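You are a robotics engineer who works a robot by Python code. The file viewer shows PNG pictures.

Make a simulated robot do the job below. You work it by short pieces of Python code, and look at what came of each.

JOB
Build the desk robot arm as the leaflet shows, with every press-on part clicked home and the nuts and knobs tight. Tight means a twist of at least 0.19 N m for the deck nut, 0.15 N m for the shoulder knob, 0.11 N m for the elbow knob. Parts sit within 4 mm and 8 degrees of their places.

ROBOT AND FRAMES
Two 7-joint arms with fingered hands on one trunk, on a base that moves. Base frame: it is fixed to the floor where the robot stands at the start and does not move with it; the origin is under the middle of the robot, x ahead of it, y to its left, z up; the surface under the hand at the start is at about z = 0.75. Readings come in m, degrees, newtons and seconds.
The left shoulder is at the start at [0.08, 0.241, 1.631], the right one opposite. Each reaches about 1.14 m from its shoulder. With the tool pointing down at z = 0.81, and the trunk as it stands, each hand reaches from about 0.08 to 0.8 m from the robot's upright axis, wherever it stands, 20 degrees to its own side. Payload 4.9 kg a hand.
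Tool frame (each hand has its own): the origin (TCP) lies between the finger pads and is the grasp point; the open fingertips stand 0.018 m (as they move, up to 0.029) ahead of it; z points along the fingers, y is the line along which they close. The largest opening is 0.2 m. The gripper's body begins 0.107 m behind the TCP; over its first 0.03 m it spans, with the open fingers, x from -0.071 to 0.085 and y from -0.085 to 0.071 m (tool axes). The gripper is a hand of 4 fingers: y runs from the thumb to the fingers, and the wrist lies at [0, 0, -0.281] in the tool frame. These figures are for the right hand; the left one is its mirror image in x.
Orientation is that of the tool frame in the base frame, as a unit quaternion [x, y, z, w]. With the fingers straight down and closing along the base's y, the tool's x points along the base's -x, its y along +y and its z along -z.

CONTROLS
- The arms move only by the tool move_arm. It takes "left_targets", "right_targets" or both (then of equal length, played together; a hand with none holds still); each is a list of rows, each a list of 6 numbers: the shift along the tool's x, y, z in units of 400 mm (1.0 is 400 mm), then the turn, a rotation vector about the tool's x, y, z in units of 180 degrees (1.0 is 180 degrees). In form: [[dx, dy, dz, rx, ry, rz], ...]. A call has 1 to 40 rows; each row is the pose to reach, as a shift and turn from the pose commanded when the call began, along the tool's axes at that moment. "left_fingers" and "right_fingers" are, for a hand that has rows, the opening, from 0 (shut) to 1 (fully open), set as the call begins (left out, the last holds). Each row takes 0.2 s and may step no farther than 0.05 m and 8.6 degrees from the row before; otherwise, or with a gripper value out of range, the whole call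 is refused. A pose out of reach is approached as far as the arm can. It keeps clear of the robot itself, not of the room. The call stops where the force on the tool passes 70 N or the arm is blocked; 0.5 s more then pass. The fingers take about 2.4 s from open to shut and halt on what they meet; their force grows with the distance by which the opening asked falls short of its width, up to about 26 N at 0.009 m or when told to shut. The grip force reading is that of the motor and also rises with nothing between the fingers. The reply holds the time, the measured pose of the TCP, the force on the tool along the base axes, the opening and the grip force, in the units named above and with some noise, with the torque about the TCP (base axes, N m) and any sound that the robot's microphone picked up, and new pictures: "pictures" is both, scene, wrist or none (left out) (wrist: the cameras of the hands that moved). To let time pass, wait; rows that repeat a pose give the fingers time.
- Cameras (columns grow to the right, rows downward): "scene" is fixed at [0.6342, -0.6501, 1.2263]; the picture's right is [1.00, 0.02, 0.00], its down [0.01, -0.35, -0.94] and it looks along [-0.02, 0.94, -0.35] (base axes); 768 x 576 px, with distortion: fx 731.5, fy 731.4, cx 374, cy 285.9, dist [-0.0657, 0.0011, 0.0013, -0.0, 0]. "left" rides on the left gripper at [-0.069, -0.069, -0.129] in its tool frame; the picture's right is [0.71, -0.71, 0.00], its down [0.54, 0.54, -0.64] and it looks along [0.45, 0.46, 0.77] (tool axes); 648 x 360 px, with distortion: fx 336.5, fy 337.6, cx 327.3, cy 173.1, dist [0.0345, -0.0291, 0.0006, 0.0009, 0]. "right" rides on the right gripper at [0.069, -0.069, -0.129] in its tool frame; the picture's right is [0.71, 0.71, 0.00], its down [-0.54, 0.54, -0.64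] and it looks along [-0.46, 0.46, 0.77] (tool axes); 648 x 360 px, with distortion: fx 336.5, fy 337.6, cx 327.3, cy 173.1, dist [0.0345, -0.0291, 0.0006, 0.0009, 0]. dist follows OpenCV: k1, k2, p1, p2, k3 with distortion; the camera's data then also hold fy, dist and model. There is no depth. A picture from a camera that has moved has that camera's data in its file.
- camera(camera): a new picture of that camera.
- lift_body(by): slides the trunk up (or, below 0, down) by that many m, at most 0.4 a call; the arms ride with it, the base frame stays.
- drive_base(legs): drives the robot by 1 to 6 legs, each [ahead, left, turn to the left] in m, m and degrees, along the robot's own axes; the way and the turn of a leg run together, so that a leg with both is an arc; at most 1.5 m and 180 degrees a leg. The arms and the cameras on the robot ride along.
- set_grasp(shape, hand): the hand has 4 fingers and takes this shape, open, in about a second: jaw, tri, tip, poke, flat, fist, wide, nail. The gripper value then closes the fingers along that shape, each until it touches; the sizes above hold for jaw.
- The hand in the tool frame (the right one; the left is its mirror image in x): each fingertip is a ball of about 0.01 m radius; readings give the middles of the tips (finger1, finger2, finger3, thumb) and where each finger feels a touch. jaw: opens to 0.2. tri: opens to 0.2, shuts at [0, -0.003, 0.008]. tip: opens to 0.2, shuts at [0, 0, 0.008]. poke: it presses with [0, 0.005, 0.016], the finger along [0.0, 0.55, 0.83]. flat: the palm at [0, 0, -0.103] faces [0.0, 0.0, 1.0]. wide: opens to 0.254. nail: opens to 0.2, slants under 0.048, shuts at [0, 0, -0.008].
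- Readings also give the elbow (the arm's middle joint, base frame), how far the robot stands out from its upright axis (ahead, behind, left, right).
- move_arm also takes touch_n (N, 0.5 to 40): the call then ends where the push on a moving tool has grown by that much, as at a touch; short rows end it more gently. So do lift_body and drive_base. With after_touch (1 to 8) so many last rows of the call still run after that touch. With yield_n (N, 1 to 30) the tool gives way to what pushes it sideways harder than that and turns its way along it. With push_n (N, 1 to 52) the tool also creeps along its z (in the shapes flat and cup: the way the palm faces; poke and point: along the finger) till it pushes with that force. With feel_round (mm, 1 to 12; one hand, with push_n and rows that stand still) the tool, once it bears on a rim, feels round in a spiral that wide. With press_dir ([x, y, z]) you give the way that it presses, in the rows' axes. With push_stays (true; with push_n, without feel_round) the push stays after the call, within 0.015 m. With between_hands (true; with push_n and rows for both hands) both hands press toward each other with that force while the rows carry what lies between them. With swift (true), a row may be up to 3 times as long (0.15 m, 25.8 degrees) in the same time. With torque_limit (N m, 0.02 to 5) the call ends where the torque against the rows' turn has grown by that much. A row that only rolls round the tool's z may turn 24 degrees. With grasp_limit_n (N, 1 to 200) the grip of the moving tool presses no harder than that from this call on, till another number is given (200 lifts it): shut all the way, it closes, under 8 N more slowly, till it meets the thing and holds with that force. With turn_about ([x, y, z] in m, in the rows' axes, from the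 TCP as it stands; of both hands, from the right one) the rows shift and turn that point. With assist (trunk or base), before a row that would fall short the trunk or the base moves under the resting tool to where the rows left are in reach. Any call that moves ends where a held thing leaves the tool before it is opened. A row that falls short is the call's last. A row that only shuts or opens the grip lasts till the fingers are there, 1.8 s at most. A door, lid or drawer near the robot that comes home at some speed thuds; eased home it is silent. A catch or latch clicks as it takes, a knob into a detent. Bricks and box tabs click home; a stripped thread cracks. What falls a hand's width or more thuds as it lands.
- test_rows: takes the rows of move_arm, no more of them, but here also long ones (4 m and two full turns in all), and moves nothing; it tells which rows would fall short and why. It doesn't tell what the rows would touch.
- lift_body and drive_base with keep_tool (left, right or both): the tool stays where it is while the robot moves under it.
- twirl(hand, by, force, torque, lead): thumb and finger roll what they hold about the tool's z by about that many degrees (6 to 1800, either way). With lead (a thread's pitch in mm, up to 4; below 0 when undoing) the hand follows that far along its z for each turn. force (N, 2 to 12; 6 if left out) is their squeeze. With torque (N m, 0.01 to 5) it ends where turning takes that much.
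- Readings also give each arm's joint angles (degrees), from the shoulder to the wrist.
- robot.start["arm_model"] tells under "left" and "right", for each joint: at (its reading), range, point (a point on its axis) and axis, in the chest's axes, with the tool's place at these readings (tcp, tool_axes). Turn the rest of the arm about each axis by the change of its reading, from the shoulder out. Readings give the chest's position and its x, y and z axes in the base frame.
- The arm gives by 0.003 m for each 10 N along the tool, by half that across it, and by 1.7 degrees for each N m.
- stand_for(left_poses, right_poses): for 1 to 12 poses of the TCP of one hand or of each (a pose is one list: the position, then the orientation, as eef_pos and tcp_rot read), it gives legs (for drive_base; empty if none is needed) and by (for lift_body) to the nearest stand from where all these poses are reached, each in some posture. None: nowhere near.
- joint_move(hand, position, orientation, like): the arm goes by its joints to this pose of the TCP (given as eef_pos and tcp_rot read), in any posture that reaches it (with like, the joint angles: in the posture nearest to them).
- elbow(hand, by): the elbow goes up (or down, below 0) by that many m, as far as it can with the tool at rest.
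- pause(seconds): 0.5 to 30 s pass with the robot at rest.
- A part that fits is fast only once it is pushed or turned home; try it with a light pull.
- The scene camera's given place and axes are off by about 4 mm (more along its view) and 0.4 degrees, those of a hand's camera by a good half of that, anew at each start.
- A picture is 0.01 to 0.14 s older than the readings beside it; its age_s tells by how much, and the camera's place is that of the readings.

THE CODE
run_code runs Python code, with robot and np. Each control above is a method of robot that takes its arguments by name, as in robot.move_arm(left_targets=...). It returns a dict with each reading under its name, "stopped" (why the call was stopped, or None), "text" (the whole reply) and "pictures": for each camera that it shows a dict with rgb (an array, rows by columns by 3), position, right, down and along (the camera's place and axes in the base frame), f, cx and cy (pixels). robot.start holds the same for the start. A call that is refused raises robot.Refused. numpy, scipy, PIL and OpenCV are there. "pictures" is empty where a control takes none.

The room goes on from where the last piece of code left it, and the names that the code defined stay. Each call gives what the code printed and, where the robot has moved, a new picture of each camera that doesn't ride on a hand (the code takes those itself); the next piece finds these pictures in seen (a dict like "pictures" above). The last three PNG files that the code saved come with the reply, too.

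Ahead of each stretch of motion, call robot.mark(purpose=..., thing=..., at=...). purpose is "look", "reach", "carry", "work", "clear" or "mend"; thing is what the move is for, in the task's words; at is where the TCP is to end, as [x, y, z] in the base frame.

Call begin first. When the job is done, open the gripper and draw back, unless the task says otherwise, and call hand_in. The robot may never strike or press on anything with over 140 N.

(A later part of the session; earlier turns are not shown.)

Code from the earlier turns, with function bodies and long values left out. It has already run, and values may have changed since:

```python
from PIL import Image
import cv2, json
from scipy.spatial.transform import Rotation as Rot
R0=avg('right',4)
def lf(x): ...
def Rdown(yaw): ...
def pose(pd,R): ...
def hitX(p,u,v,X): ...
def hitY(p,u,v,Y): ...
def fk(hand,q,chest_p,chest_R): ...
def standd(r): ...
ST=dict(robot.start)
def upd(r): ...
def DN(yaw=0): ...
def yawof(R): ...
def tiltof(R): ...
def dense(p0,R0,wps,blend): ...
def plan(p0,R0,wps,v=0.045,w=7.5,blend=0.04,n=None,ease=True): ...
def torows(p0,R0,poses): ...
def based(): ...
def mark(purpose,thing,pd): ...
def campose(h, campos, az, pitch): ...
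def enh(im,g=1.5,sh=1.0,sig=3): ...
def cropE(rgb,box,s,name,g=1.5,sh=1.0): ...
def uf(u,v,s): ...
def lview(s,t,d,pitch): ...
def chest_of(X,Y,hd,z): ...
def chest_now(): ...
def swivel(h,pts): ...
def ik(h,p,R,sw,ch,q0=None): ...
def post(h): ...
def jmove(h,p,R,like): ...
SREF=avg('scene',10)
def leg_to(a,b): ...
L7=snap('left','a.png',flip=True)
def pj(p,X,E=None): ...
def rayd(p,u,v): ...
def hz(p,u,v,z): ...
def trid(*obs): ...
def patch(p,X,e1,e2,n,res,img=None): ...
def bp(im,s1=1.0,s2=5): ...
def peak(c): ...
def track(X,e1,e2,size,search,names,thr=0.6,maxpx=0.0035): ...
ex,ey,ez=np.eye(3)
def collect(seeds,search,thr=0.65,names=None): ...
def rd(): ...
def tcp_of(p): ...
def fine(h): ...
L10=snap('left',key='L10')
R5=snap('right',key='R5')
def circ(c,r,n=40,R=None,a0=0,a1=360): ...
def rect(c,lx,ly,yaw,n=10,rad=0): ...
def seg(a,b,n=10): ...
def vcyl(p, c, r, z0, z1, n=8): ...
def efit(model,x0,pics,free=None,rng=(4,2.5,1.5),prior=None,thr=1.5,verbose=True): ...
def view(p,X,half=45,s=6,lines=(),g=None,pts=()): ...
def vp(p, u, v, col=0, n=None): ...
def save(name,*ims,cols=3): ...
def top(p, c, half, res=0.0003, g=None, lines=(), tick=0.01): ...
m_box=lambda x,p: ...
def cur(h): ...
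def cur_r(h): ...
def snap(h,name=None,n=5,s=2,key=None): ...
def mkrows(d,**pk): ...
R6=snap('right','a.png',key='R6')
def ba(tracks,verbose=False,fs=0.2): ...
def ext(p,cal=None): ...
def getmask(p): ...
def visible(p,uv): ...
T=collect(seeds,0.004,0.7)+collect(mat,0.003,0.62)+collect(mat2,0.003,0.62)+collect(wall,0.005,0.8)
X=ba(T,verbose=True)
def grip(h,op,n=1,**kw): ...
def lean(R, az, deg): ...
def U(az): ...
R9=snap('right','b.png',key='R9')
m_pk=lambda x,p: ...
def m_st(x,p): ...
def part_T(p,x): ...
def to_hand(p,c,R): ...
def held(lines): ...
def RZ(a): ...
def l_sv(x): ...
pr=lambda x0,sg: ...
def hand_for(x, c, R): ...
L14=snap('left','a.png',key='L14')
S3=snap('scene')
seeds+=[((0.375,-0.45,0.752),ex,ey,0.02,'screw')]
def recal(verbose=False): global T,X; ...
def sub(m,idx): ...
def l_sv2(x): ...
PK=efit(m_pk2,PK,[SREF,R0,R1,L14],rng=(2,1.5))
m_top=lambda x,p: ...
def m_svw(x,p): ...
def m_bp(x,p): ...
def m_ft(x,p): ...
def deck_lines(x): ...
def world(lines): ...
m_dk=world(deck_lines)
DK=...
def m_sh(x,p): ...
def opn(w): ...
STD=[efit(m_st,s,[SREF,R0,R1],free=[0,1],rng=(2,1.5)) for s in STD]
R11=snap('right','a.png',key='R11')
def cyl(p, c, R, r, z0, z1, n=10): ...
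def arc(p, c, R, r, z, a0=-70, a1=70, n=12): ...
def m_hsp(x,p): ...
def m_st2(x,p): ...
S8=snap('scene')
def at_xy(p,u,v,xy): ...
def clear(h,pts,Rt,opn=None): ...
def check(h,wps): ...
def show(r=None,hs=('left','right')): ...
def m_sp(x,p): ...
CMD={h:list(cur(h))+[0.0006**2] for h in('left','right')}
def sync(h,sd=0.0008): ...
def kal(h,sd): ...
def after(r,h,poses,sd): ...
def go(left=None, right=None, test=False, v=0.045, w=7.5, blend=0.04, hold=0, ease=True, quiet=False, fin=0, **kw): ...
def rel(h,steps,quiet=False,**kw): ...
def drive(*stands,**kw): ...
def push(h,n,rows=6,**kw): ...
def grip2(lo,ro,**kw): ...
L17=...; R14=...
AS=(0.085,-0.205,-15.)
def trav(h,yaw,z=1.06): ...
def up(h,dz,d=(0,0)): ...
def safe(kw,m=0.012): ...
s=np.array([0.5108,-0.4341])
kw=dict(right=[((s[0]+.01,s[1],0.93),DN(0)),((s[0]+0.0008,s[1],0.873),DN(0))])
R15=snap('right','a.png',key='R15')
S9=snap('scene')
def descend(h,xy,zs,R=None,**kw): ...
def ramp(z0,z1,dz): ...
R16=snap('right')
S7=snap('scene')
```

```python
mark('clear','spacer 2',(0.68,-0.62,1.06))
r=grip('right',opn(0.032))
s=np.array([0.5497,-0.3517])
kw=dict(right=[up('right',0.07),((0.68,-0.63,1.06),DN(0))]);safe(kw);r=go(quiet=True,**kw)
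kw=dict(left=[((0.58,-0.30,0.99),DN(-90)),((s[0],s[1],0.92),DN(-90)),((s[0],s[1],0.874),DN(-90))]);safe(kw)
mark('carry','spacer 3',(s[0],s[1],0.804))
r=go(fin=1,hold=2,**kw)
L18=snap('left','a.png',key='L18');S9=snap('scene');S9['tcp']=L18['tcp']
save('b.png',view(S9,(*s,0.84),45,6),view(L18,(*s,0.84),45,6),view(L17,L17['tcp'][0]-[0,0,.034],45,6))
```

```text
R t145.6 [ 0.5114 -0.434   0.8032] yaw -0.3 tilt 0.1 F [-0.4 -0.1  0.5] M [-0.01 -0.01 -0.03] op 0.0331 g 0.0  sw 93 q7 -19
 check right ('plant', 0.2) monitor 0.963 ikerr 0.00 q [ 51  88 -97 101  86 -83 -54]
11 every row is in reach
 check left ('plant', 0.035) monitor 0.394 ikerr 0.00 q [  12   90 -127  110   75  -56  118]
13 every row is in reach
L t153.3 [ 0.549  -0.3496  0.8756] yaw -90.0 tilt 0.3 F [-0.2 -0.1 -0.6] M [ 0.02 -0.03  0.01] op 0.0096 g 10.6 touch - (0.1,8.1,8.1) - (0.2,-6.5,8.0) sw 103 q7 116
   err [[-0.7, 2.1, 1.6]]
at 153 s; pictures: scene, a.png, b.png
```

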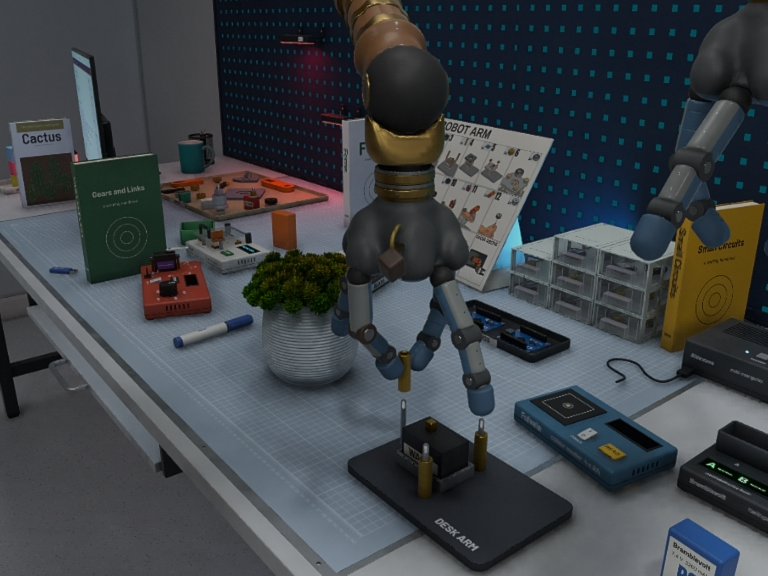

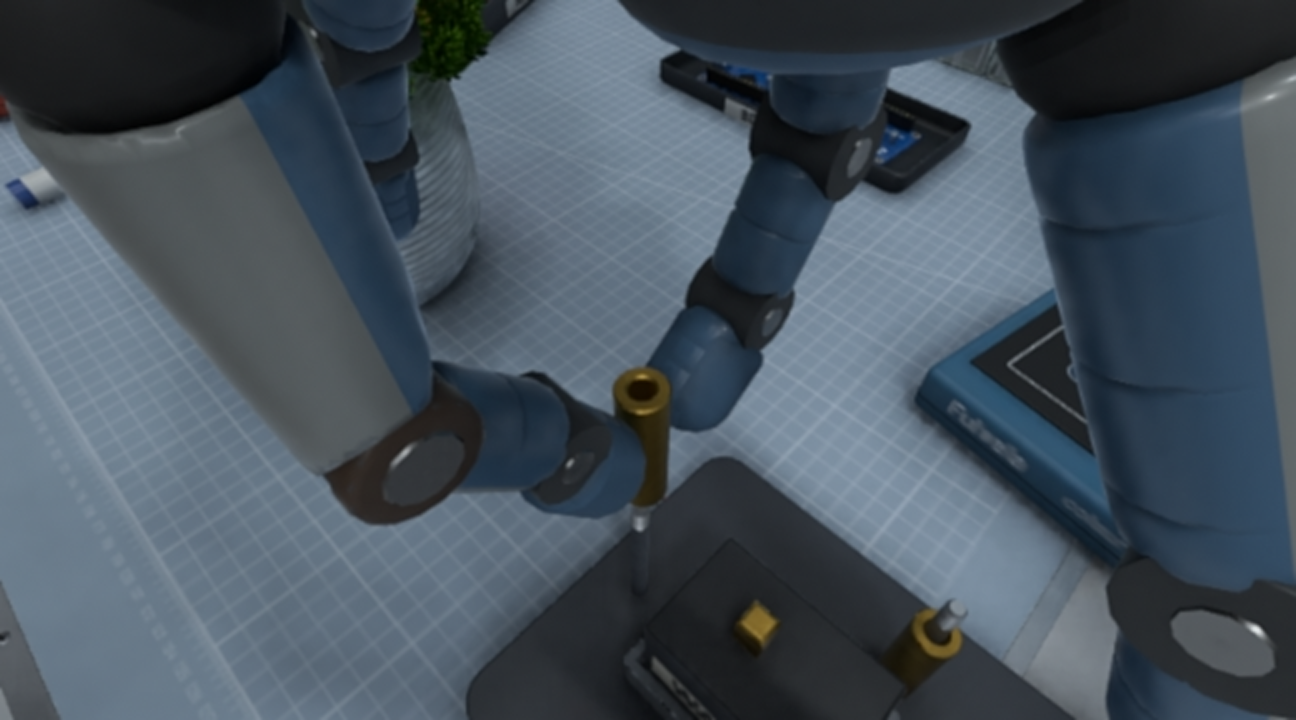

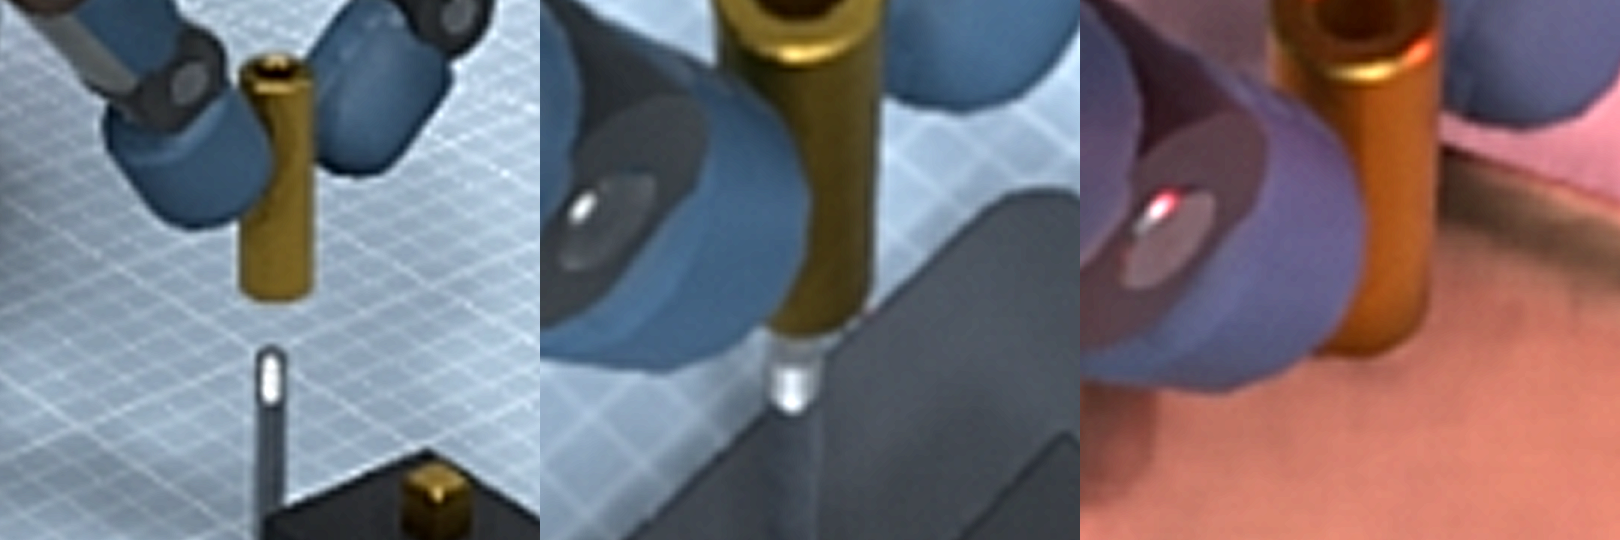

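```python
def scenediff(S,name):
    a=cv2.GaussianBlur(SREF['rgb'].astype('f4'),(0,0),0.8);b=cv2.GaussianBlur(S['rgb'].astype('f4'),(0,0),0.8);b*=np.median(a[250:400,420:700]/(b[250:400,420:700]+1e-3))
    Image.fromarray(np.clip(np.abs(a-b)*5,0,255).astype('u1')).save(name)
scenediff(S9,'b.png')
m_st3=lambda x,p: vcyl(p,x[:2],x[3],0.785 if p['cam']!='scene' else 0.805,0.818,12)
st0=efit(m_st3,STD[0],[L18,R11,R0],free=[0,1],rng=(2,1.5))
for p in(L18,R11,R0,S9): efit(m_st3,st0,[p],free=[0],rng=(2,1.5))
def m_hsp(x,p):
    c,R=part_T(p,x);r,L=x[6],x[7];i=0 if p['cam']=='right' else 1;sg=1 if i==0 else -1
    return [cyl(p,c,R,r,-0.002,-L+.002,14)[i],arc(p,c,R,r-.0003,-L,-70*sg,10*sg,8),arc(p,c,R,r-.0003,0,80,280,20),c+R.apply(circ((0,0,0),0.0037,14))]
for p,h in((L17,'left'),(L18,'left'),(R14,'right'),(R15,'right')):
    x0=np.r_[0,0,-0.004,np.pi,0,0,0.0068,0.044];x0[:6]=to_hand(p,p['tcp'][0]+[0,0,0.0035],p['tcp'][1]*Rot.from_euler('x',np.pi))
    H=efit(m_hsp,x0,[p],free=range(6),rng=(4,2.5,1.5),prior=pr(x0,[.001,.001,.002,.03,.03,.03,1,1]),verbose=False);c,R=part_T(p,H)
    print(h,'top',(c-p['tcp'][0])*1e3,'bottom',(c+R.apply([0,0,-.044])-p['tcp'][0])*1e3)
    if p is L18: save('a.png',view(p,p['tcp'][0]-[0,0,.03],55,5,m_hsp(H,p)+m_st3(st0,p)))
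```

```text
fit [ 0.5492 -0.3517  0.824   0.0028] n 59/72 med 0.24 px
fit [ 0.548  -0.3517  0.824   0.0028] n 15/24 med 0.20 px
fit [ 0.5492 -0.3517  0.824   0.0028] n 23/24 med 0.13 px
fit [ 0.5493 -0.3517  0.824   0.0028] n 24/24 med 0.28 px
fit [ 0.5505 -0.3517  0.824   0.0028] n 20/24 med 0.12 px
left top [ 1.0342 -0.0219  3.688 ] bottom [  1.3695  -0.4006 -40.3091]
left top [ 0.8065 -0.0913  4.8229] bottom [  1.1684  -0.4137 -39.1744]
right top [-2.5082 -2.2422  7.1847] bottom [ -1.7076  -1.3246 -36.7984]
right top [-1.2652 -1.1635  5.3457] bottom [ -0.9661  -0.845  -38.6522]
at 153 s; pictures: b.png, a.png
```

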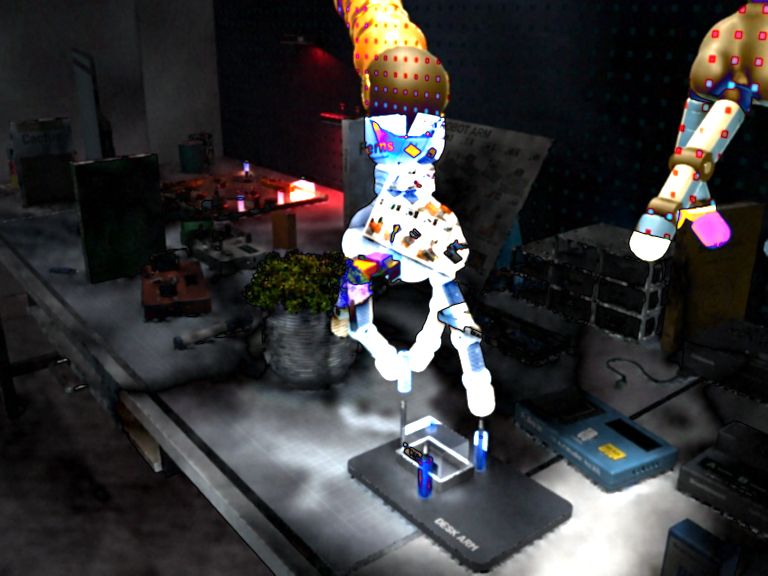

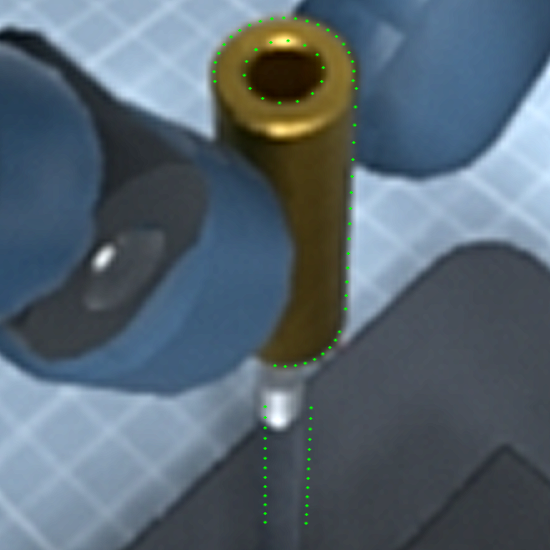

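```python
r=descend('left',(0.5478,-0.3506),[0.872,0.869]+ramp(0.869,0.855,0.003)+ramp(0.855,0.802,0.005),R=DN(-90),touch_n=3.5)
L19=snap('left');S7=snap('scene')
save('a.png',view(S7,(0.55,-0.38,0.8),70,4),view(L19,L19['tcp'][0]-[0,0,.02],70,4))
```

```text
L t157.3 [ 0.5473 -0.3506  0.8041] yaw -90.0 tilt 0.3 F [ 1.5  0.8 -0.5] M [ 0.03 -0.02 -0.03] op 0.0103 g 10.0 touch - (0.3,8.7,7.4) - (-0.2,-5.0,8.4) sw 102 q7 115
at 157 s; pictures: scene, a.png
```

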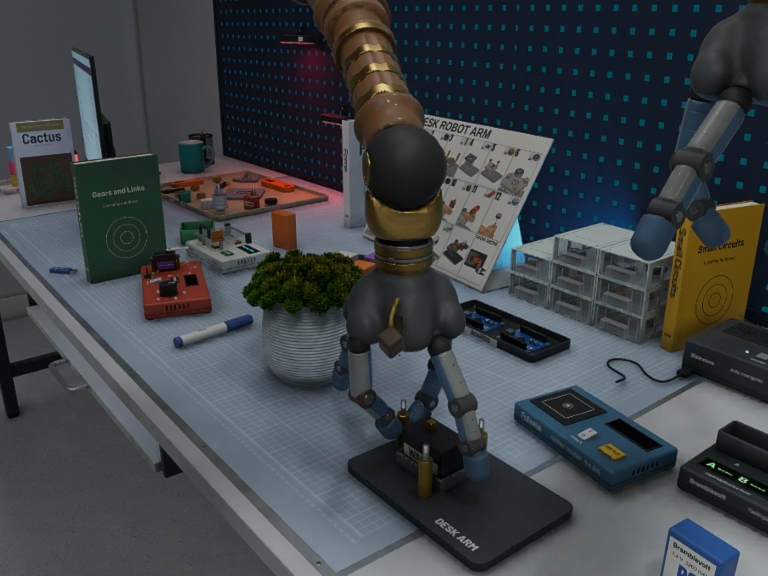

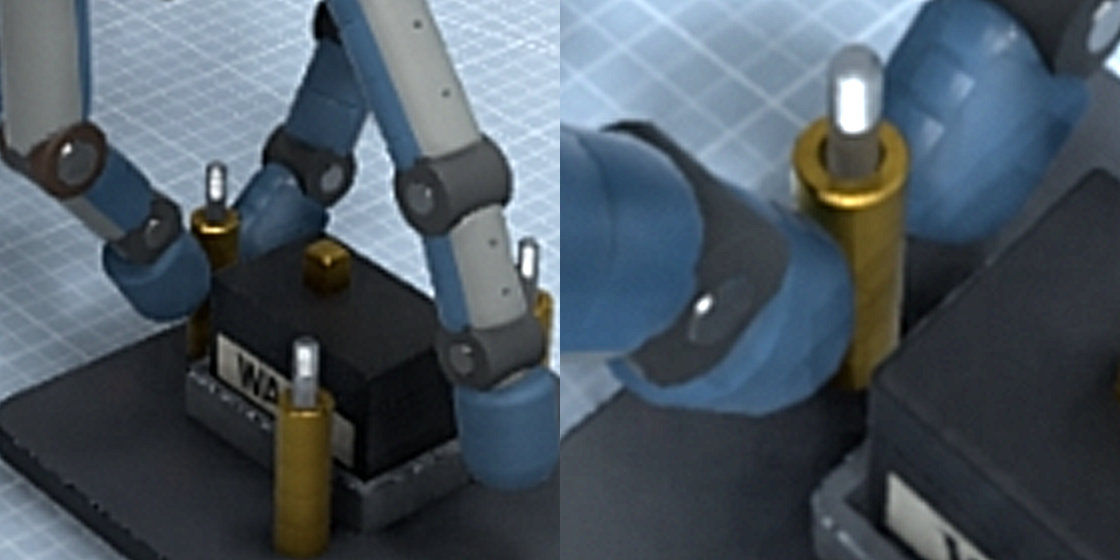

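```python
mark('clear','spacer 3',trav('left',-60)[0])
r=rel('left',[(0.0008,0.0003,-0.001)],quiet=True)
r=grip('left',opn(0.032))
r=go(left=[up('left',0.06),((0.545,-0.375,0.90),DN(-105))],hold=2,quiet=True)
L20=snap('left',key='L20');S10=snap('scene')
def m_hts(x,p):
    I=Rot.identity();L=[]
    for k in range(3):
        c=np.array([x[4+2*k],x[5+2*k],x[0]]);L+=[arc(p,c,I,0.0068,0,35,140,8),arc(p,c,I,0.0068,0,-140,-35,8)]+cyl(p,c,I,0.0068,-.002,-.012,4)
    R=rect((x[2],x[3],x[1]),0.0622,0.039,90.3,12,0.002)
    return L+[R[0],R[2],R[3]]
x0=np.array([0.8065,0.8062,0.55,-0.4048,0.549,-0.351,0.589,-0.4334,0.5108,-0.434])
save('a.png',view(L20,(0.55,-0.4,0.8),110,3.5,m_hts(x0,L20)),view(S10,(0.55,-0.4,0.8),64,6,m_hts(x0,S10)))
```

```text
L t159.3 [ 0.5468 -0.3512  0.8018] yaw -90.1 tilt 0.2 F [0.2 0.  0.7] M [-0.01  0.02  0.03] op 0.0323 g 0.1  sw 102 q7 115
at 161 s; pictures: scene, a.png
```

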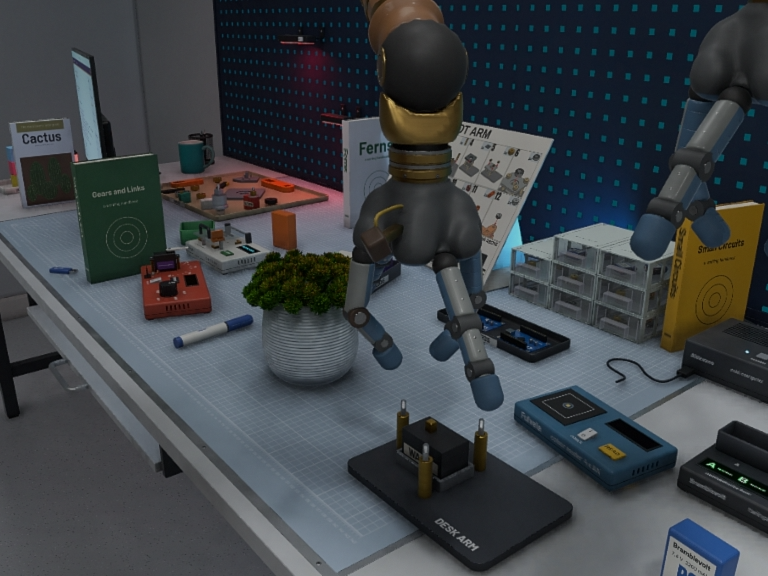

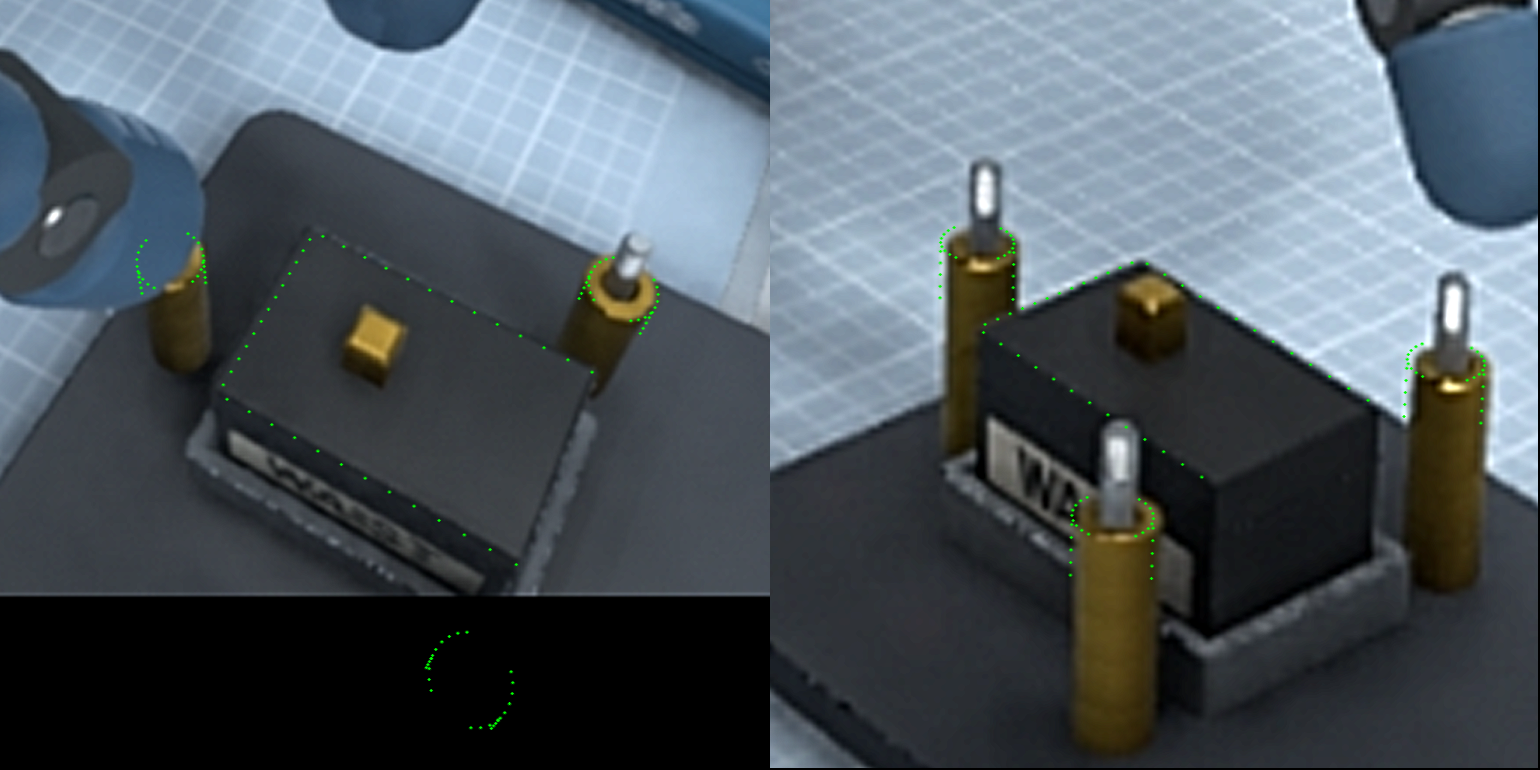

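```python
pkS=efit(m_pk,PK,[SREF],free=[0,1,3,4,5,6],rng=(2,1.2))
def m_fl(x,p): 
    L=rect((pkS[0],pkS[1],x[0]),pkS[4],pkS[5],pkS[3],16,0.002);return [L[3][6:],L[0][:7]]
def m_ob(x,p):
    L=rect((pkS[0],pkS[1],x[0]),pkS[4]+2*pkS[6],pkS[5]+2*pkS[6],pkS[3],16,0.002);return [L[1][:9],L[2]]
fl=efit(m_fl,[0.763],[SREF],rng=(3,2,1.2),thr=0.5);ob=efit(m_ob,[0.763],[SREF],rng=(3,2,1.2),thr=0.5)
def m_sS(x,p):
    R=RZ(x[3]);L=l_sv2(np.r_[0,0,0,0,0,0,x[4:7]]);c=x[:3]
    return [c+R.apply(L[i]) for i in (0,1,2,3)]+[c+R.apply(seg((a*x[4]/2,b*x[5]/2,-.002),(a*x[4]/2,b*x[5]/2,-.024))) for a,b in((-1,1),(-1,-1),(1,1))]
sS=efit(m_sS,[pkS[0],pkS[1],0.8062,90.4,0.0622,0.039,0.043],[S8,S10],free=[0,1,2,3,4,5],rng=(2,1.2),prior=lambda x:(x[:2]-pkS[:2])/0.0001,thr=1)
save('a.png',view(SREF,(0.55,-0.405,0.77),45,8,m_fl(fl,SREF)+m_ob(ob,SREF),g=3),view(S10,(0.55,-0.405,0.785),45,8,m_sS(sS,S10),g=3),cols=2)
save('b.png',view(S3,(0.55,-0.405,0.865),45,8,g=3),view(L14,(0.55,-0.425,0.775),60,6,g=3),cols=2)
```

```text
fit [ 0.5502 -0.4054  0.7757 90.462   0.0645  0.0404  0.005 ] n 96/96 med 0.23 px
fit [0.7589] n 11/16 med 0.22 px
fit [0.7644] n 22/24 med 0.23 px
fit [ 0.5502 -0.4054  0.8062 90.6494  0.0628  0.0389  0.043 ] n 153/156 med 0.08 px
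at 161 s; pictures: a.png, b.png
```

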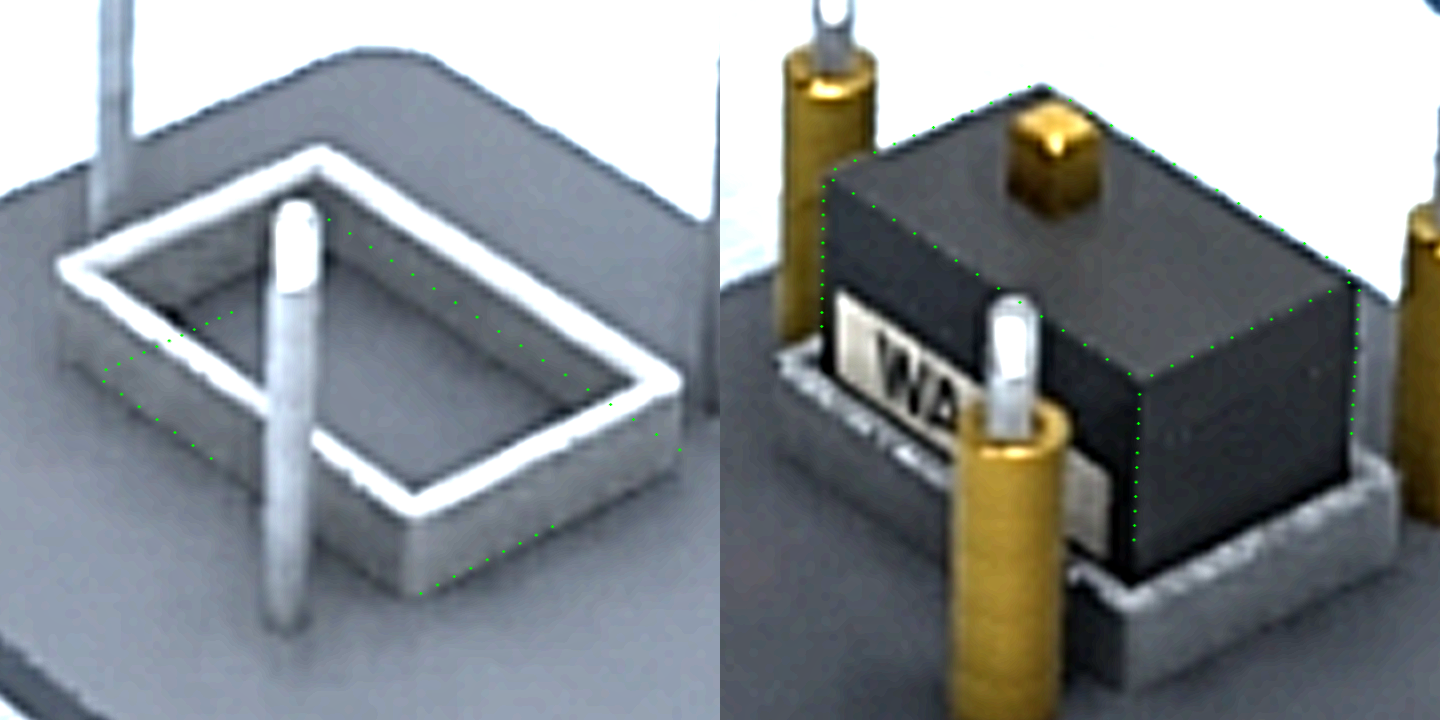

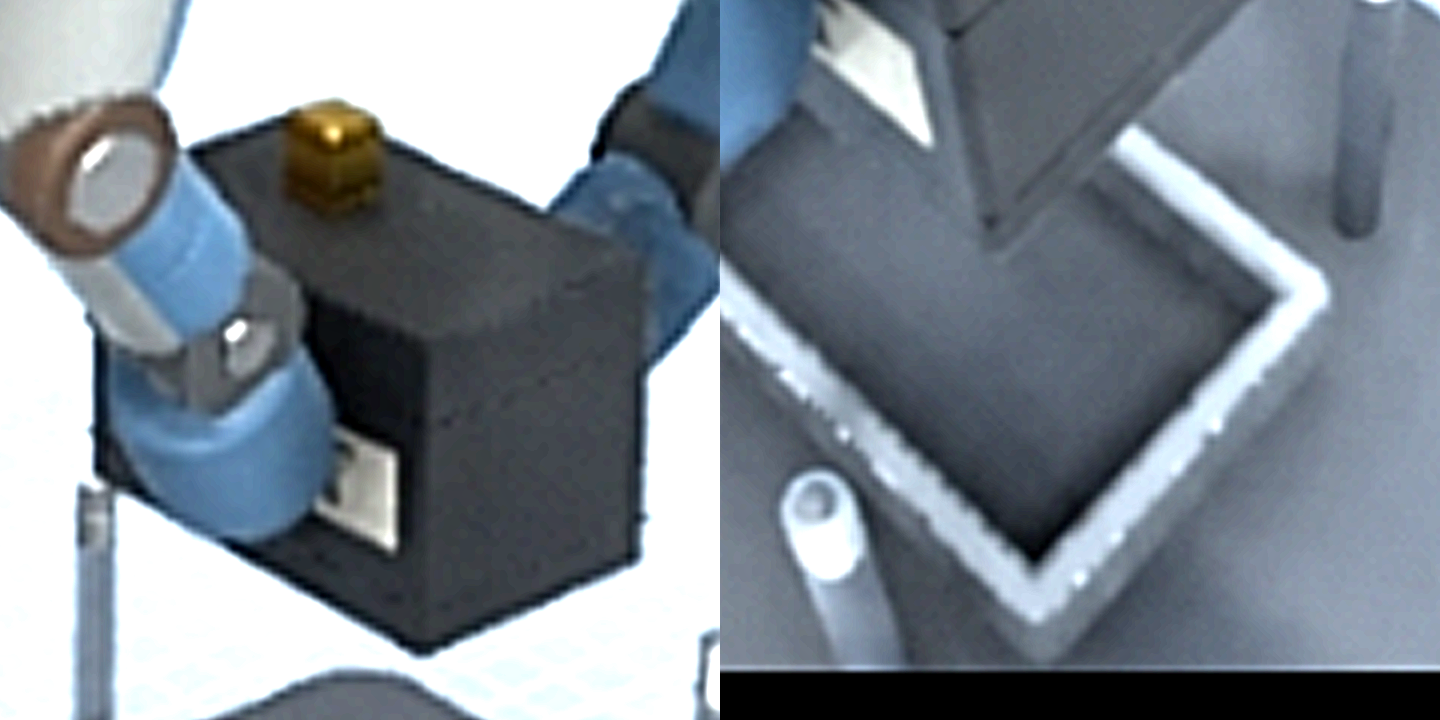

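```python
print('plate at outer corner',at_xy(SREF,*vp(SREF,411,598),(0.5253,-0.4428))[2],'rim',at_xy(SREF,*vp(SREF,413,516),(0.5253,-0.4428))[2])
print('floor far side',at_xy(SREF,*vp(SREF,520,372),(0.5705,-0.4165)),hitX and (lambda o,d:o+d*(0.5705-o[0])/d[0])(*rayd(SREF,*vp(SREF,520,372))),(lambda o,d:o+d*(-0.3732-o[1])/d[1])(*rayd(SREF,*vp(SREF,230,281))))
a=at_xy(S3,*vp(S3,432,342),(0.530,-0.437))[2];b=at_xy(S3,*vp(S3,424,658),(0.530,-0.437))[2];print('servo height',a-b)
a=at_xy(S3,*vp(S3,645,252),(0.569,-0.4365))[2];b=at_xy(S3,*vp(S3,639,559),(0.569,-0.4365))[2];print('servo height',a-b)
print('top now',at_xy(S10,*vp(S10,1142-720,378),(0.531,-0.437))[2],at_xy(S10,*vp(S10,1358-720,280),(0.570,-0.4365))[2])
print('spacer tops',at_xy(S10,*vp(S10,1012-720,428),(0.5113,-0.4343))[2],at_xy(S10,*vp(S10,831-720,68),(0.5503,-0.3519))[2])
```

```text
plate at outer corner 0.7644923853280068 rim 0.7770727935387517
floor far side [ 0.5696 -0.4157  0.7657] [ 0.5705 -0.4148  0.7649] [ 0.5541 -0.3732  0.7642]
servo height 0.04416927337298304
servo height 0.04389007376541354
top now 0.8066059977699123 0.8056710851941895
spacer tops 0.8057417615832863 0.8048758803407048
at 161 s; pictures: none, as the robot has not moved
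```

```python
def evalstand(b,tg,z=None):
    ch=chest_of(*b,z or ST['chest position'][2]);out=[]
    for h,p,yaw in tg:
        q=np.array(ST[h+'_joint angles'],float);sw=post(h)[0]-3
        q[6]=np.clip(q[6]+(yaw-yawof(CMD[h][1])+180)%360*(1 if h=='left' else -1)-180*(1 if h=='left' else -1),-160,160)
        q,e=ik(h,np.array(p),DN(yaw),sw,ch,q);pts,Rt=fk(h,q,*ch);c=clear(h,pts,Rt);out.append((h[0],'e%.1f q4 %d q7 %d'%(e,q[3],q[6]),c))
    return out
for b in[(0.262,0.8,-15),(0.27,0.85,-8),(0.275,0.92,-5)]:
    print(b,evalstand(b,[('left',(1.002,0.899,0.773),-38),('right',(0.89,0.937,0.765),-20)]))
for b in[(0.275,0.92,-5),(0.28,1.0,-3)]:
    print(b,evalstand(b,[('left',(1.015,1.105,0.765),-90),('right',(0.915,1.045,0.765),0)]))
kw=dict(left=[((0.6,-0.27,1.0),DN(-90)),trav('left',-60)],right=[trav('right',-20)]);safe(kw)
r=go(quiet=True,**kw)
```

```text
(0.262, 0.8, -15) [('l', 'e0.0 q4 79 q7 111', ('monitor', 0.068, 0.068)), ('r', 'e0.0 q4 48 q7 -9', ('monitor', 0.04, 0.04))]
(0.27, 0.85, -8) [('l', 'e0.0 q4 72 q7 112', ('monitor', 0.066, 0.066)), ('r', 'e0.0 q4 66 q7 0', ('monitor', 0.063, 0.063))]
(0.275, 0.92, -5) [('l', 'e0.0 q4 65 q7 113', ('monitor', 0.067, 0.067)), ('r', 'e0.0 q4 78 q7 1', ('monitor', 0.068, 0.068))]
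(0.275, 0.92, -5) [('l', 'e0.0 q4 72 q7 48', ('mug', -0.013, 0.122)), ('r', 'e0.0 q4 60 q7 -21', ('monitor', 0.06, 0.06))]
(0.28, 1.0, -3) [('l', 'e0.0 q4 69 q7 53', ('mug', -0.013, 0.149)), ('r', 'e0.0 q4 73 q7 -19', ('monitor', 0.065, 0.065))]
 check left ('plant', 0.025) monitor 0.327 ikerr 0.00 q [  69   97 -106  123   87  -73   98]
 check right ('yellow', 0.268) monitor 0.994 ikerr 0.00 q [  38   91 -101  111   87  -80  -11]
13 every row is in reach
at 165 s; pictures: scene
```

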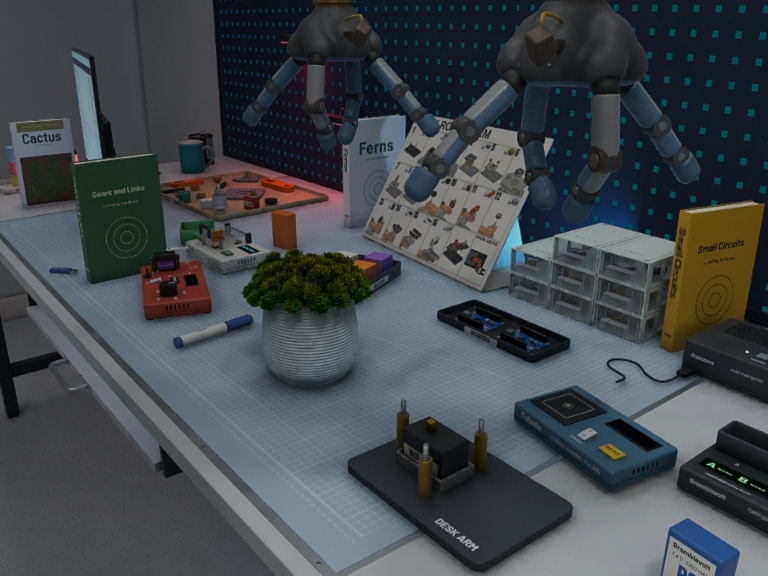

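```python
mark('reach','the deck and a deck nut in the tray',(1.002,0.899,0.773))
r=upd(robot.set_grasp(shape='jaw',hand='left'));r=upd(robot.set_grasp(shape='nail',hand='right'));print(ST['right_fingertips'])
r=drive((0.265,0.87,-9))
def m_dko(x,p):
    R=RZ(x[3]);c=np.array(x[:3]);L=rect((0,0,0),x[4],x[5],0,14,0.014);return [c+R.apply(l+[x[6],0,0]) for l in L]
DO=efit(m_dko,[DK[0],DK[1],DK[2],DK[5],0.108,0.103,0.003],[L10,R5,R6,R9,L7],free=[4,5,6],rng=(4,2,1.5))
save('a.png',top(L10,DK[:3],0.08,0.0003,lines=m_dko(DO,L10)),top(R6,DK[:3],0.08,0.0003,lines=m_dko(DO,R6)))
```

```text
[[0.146, -0.0001, -0.0134], [0.0001, 0.1072, 0.0093], [-0.1461, -0.0006, -0.0129], [0.0, -0.1092, 0.0092]]
drive clearance ('ferns', 0.072, 0.104)
L t172.7 [0.8734 1.1272 1.0573] yaw -55.2 tilt 0.2 F [-0.7  0.8 -0.7] M [-0.03 -0.   -0.03] op 0.1998 g 0.0  sw 113 q7 99
R t172.7 [0.8606 0.6656 1.0576] yaw -15.0 tilt 0.3 F [ 0.1 -0.6  0.3] M [-0.02  0.03 -0.03] op 0.199 g 0.0  sw 95 q7 -11
base [ 0.272  0.879 -9.945] z 1.4231
fit [   0.9991    0.8953    0.7614 -128.2718    0.111     0.1068    0.0046] n 274/280 med 0.13 px
at 173 s; pictures: scene, a.png
```

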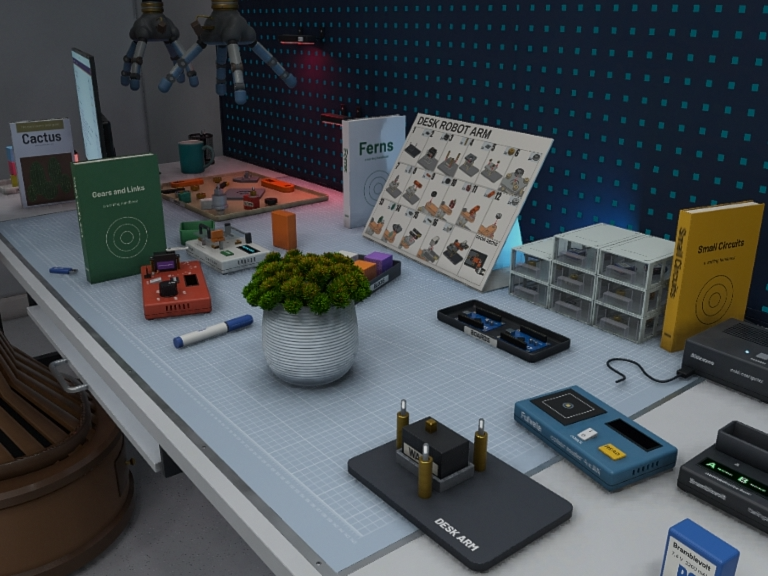

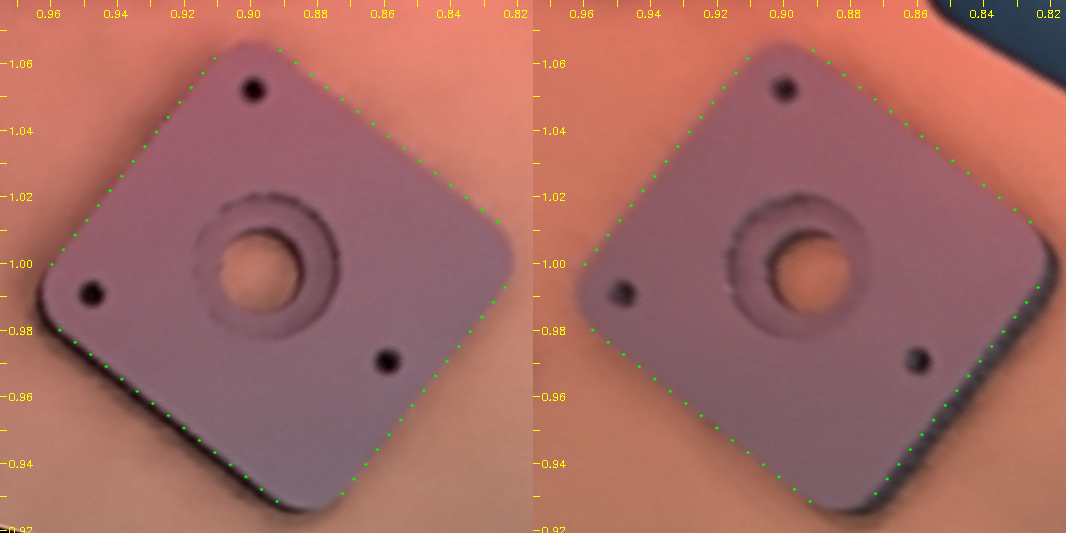

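```python
DC=DK[:3]+U(DK[5])*DO[6];ydk=DK[5]+90
kw=dict(left=[((DC[0]-0.01,DC[1]+0.03,0.92),DN(ydk)),((DC[0],DC[1],0.83),DN(ydk))],right=[((0.85,0.61,1.05),DN(-20))]);safe(kw)
r=go(fin=1,hold=2,left_fingers=opn(0.128),right_fingers=opn(0.036),**kw);print(ST['left_fingertips'],ST['right_fingertips'])
L21=snap('left','a.png',key='L21');R17=snap('right','b.png',key='R17')
d1=efit(m_dk,DK,[L21],free=[0,1,5],rng=(3,2,1.5))
```

```text
check left ('bar1', 0.115) monitor 0.126 ikerr 0.00 q [  26   83 -124   81   88  -56  120]
 check right ('ferns', 0.058) monitor 0.113 ikerr 0.00 q [  45   88 -101  113   84  -81  -11]
11 every row is in reach
L t176.9 [0.9978 0.8919 0.8294] yaw -38.6 tilt 0.2 F [0.1 0.  0.2] M [-0.    0.01 -0.01] op 0.1282 g 0.0  sw 105 q7 119
R t176.9 [0.8519 0.6098 1.0508] yaw -19.7 tilt 0.4 F [ 0.  -0.  -0.1] M [-0.01 -0.    0.03] op 0.0363 g 0.1  sw 95 q7 -11
   err [[1.6, 0.2, -0.6], [1.9, -0.2, 0.8]]
[[-0.0735, 0.0001, 0.0075], [0.0006, 0.0731, 0.0076], [0.0735, 0.0005, 0.0084], [0.0, -0.0745, 0.009]] [[0.146, -0.0001, -0.0134], [-0.0002, 0.0264, -0.0073], [-0.1428, -0.0005, -0.0097], [0.0005, -0.0278, -0.0082]]
fit [   1.0005    0.8967    0.7614    0.        0.     -128.8257    0.046     0.0359    0.0391    0.0225    0.0032] n 64/72 med 0.48 px
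at 177 s; pictures: scene, a.png, b.png
```

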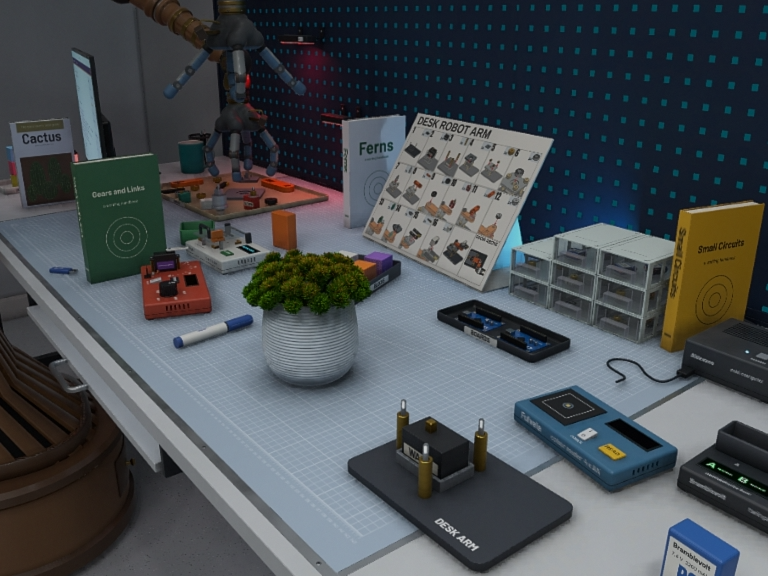

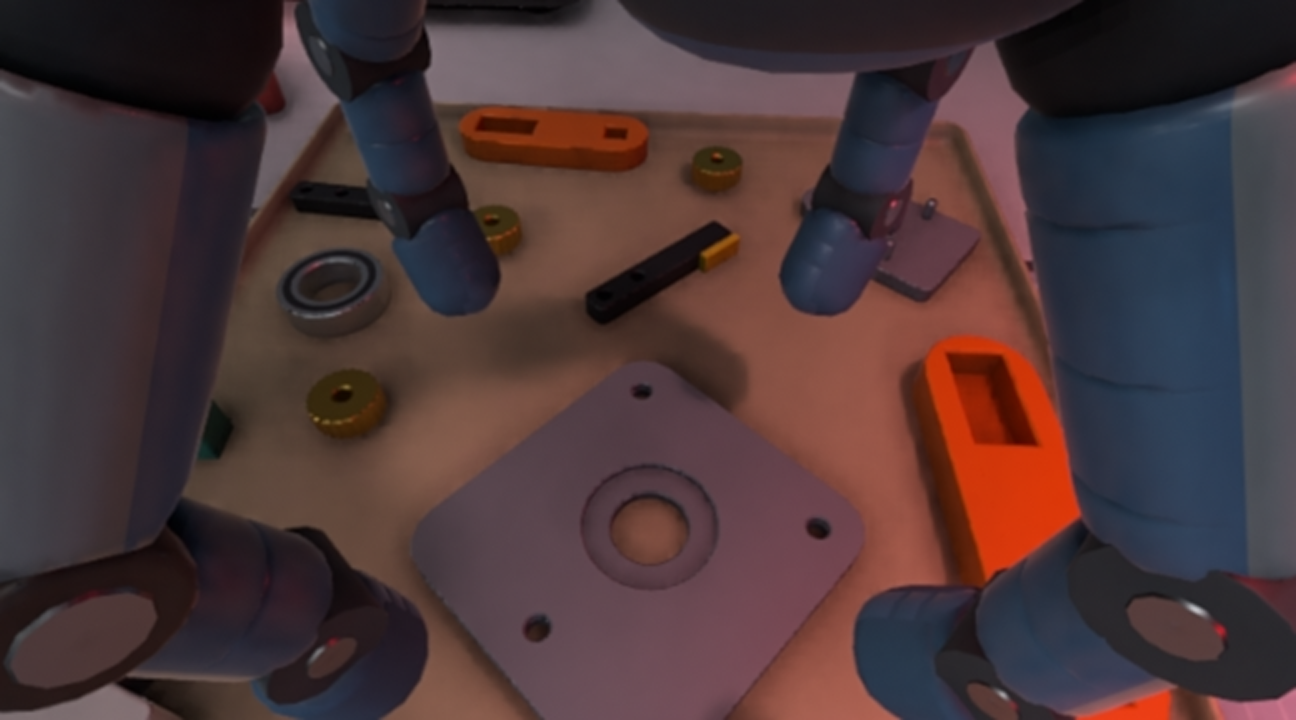

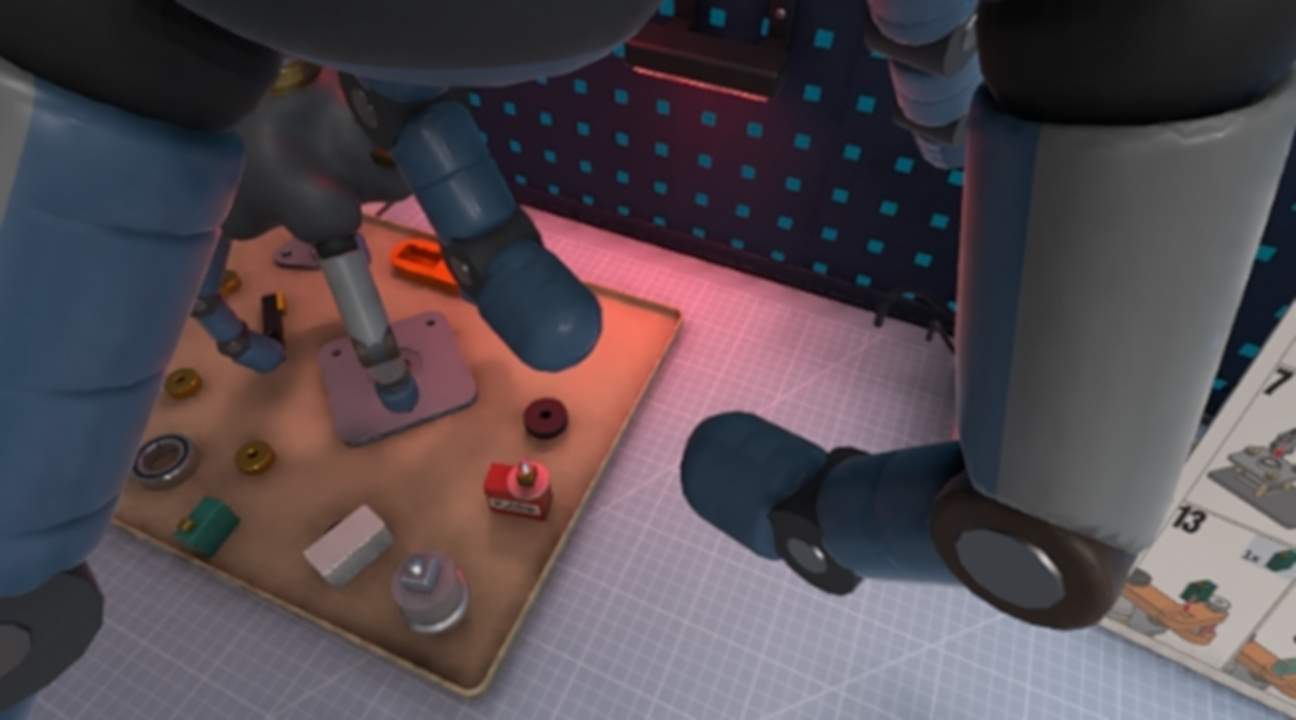

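```python
seeds+=[((0.9991,0.8953,0.759),ex,ey,0.03,'deckc'),((0.985,0.92,0.7614),ex,ey,0.012,'x'),((0.8896,0.937,0.767),ex,ey,0.014,'nh'),((0.913,1.04,0.767),ex,ey,0.014,'nh'),((1.012,1.097,0.767),ex,ey,0.014,'nh'),((0.86,0.99,0.767),ex,ey,0.03,'bh'),((0.975,1.005,0.764),ex,ey,0.014,'fh'),((1.113,0.95,0.769),ex,ey,0.03,'ua')]
recal(True)
k=np.array([t[2] for t in T])
for t,x in zip(T,X):
    if t[2] in('deck','nh','bh','fh','ua'): print(t[2],x,[n for n,_ in t[1]])
DK=efit(m_dk,DK,[L10,R5,R6,R9,L21,R17],free=[0,1,2,5,6,7,8,9],rng=(3,2,1.5))
for p in(L10,R5,R6,L21,R17): efit(m_dk,DK,[p],free=[0,1,5],rng=(2,1.5))
```

```text
scene [0.17 2.25 4.51] [ 0.276 -0.013 -0.229] sd [0.52 0.71 0.45] [0.027 0.028 0.035]
left [ 0.55 -1.78  2.56] [-0.137  0.16  -0.031] sd [0.19 0.4  0.43] [0.02  0.019 0.015]
right [-1.19  1.13  0.69] [-0.163  0.034  0.11 ] sd [0.19 0.41 0.46] [0.019 0.018 0.015]
490 mat z [0.7482 0.7485 0.7492]
L10 [0.05 0.06 0.1 ] [ 0.003 -0.007  0.001]
R5 [-0.11  0.3   0.06] [0.02  0.005 0.013]
R6 [-0.14  0.15  0.12] [0.013 0.009 0.005]
R7 [-0.03  0.05 -0.08] [ 0.005  0.002 -0.   ]
L11 [ 0.26 -0.2   0.25] [-0.011 -0.012 -0.008]
R9 [-0.35  0.14 -0.01] [0.015 0.022 0.019]
L13 [ 0.04 -0.06 -0.  ] [-0.006 -0.003  0.002]
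L14 [ 0.26  0.43 -0.19] [ 0.032 -0.018  0.004]
R10 [-0.06  0.06  0.07] [ 0.004  0.01  -0.004]
R11 [-0.23  0.47 -0.09] [0.034 0.015 0.002]
L16 [-0.14  0.08 -0.04] [0.003 0.006 0.001]
R13 [ 0.14 -0.3  -0.  ] [-0.017 -0.009  0.002]
R15 [0.21 0.15 0.27] [-0.002 -0.019 -0.003]
L18 [-0.58 -0.44 -0.44] [-0.021  0.027  0.011]
L20 [-0.05 -0.3   0.26] [-0.027  0.011 -0.008]
L21 [0.12 0.12 0.03] [ 0.004 -0.004 -0.001]
R17 [ 0.17 -0.62 -0.23] [-0.046 -0.001 -0.022]
deck [1.0484 0.8992 0.7603] ['L21', 'L13', 'L10', 'L9', 'R13', 'R6', 'L8', 'L7', 'R17', 'R5', 'R4', 'R3']
deck [0.9875 0.9474 0.76  ] ['L21', 'L13', 'L10', 'L9', 'L8', 'R6', 'L7', 'R17', 'R5', 'R4', 'R3']
deck [0.967  0.8592 0.7604] ['L21', 'L10', 'L9', 'R6', 'L7', 'L8', 'R5', 'R4', 'R3', 'R9', 'L5']
deck [1.0005 0.9051 0.7556] ['L21', 'R6', 'R5', 'L5']
ua [1.1143 0.8644 0.7678] ['L13', 'L10', 'L9', 'R13', 'L8', 'L7', 'R5', 'R4', 'R3']
ua [1.1151 0.9505 0.7677] ['L13', 'L10', 'L9', 'L8', 'L7', 'R5', 'R4', 'R3']
nh [0.8887 0.9356 0.7668] ['R13', 'R17', 'R5', 'R4', 'R3']
nh [0.9128 1.0391 0.7667] ['R5', 'R4', 'R3']
nh [1.0126 1.0975 0.7635] ['L10', 'L9', 'L7']
bh [0.8603 0.9913 0.7651] ['R5', 'R4', 'R3']
fh [0.9743 1.0056 0.7621] ['L13', 'L10', 'L9']
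ua [1.1138 0.9515 0.7661] ['L13', 'L10', 'L9', 'L8', 'L7', 'R5', 'R4', 'R3']
fit [   0.9992    0.8959    0.76      0.        0.     -128.2132    0.0462    0.0359    0.0391    0.0224    0.0032] n 391/432 med 0.20 px
fit [   0.9988    0.8958    0.76      0.        0.     -128.2756    0.0462    0.0359    0.0391    0.0224    0.0032] n 72/72 med 0.12 px
fit [   0.9994    0.8959    0.76      0.        0.     -128.039     0.0462    0.0359    0.0391    0.0224    0.0032] n 66/72 med 0.12 px
fit [   0.9992    0.8961    0.76      0.        0.     -128.3851    0.0462    0.0359    0.0391    0.0224    0.0032] n 72/72 med 0.13 px
fit [   1.0002    0.8964    0.76      0.        0.     -128.882     0.0462    0.0359    0.0391    0.0224    0.0032] n 65/72 med 0.38 px
fit [   0.9989    0.8957    0.76      0.        0.     -128.2704    0.0462    0.0359    0.0391    0.0224    0.0032] n 65/72 med 0.12 px
at 177 s; pictures: none, as the robot has not moved
```

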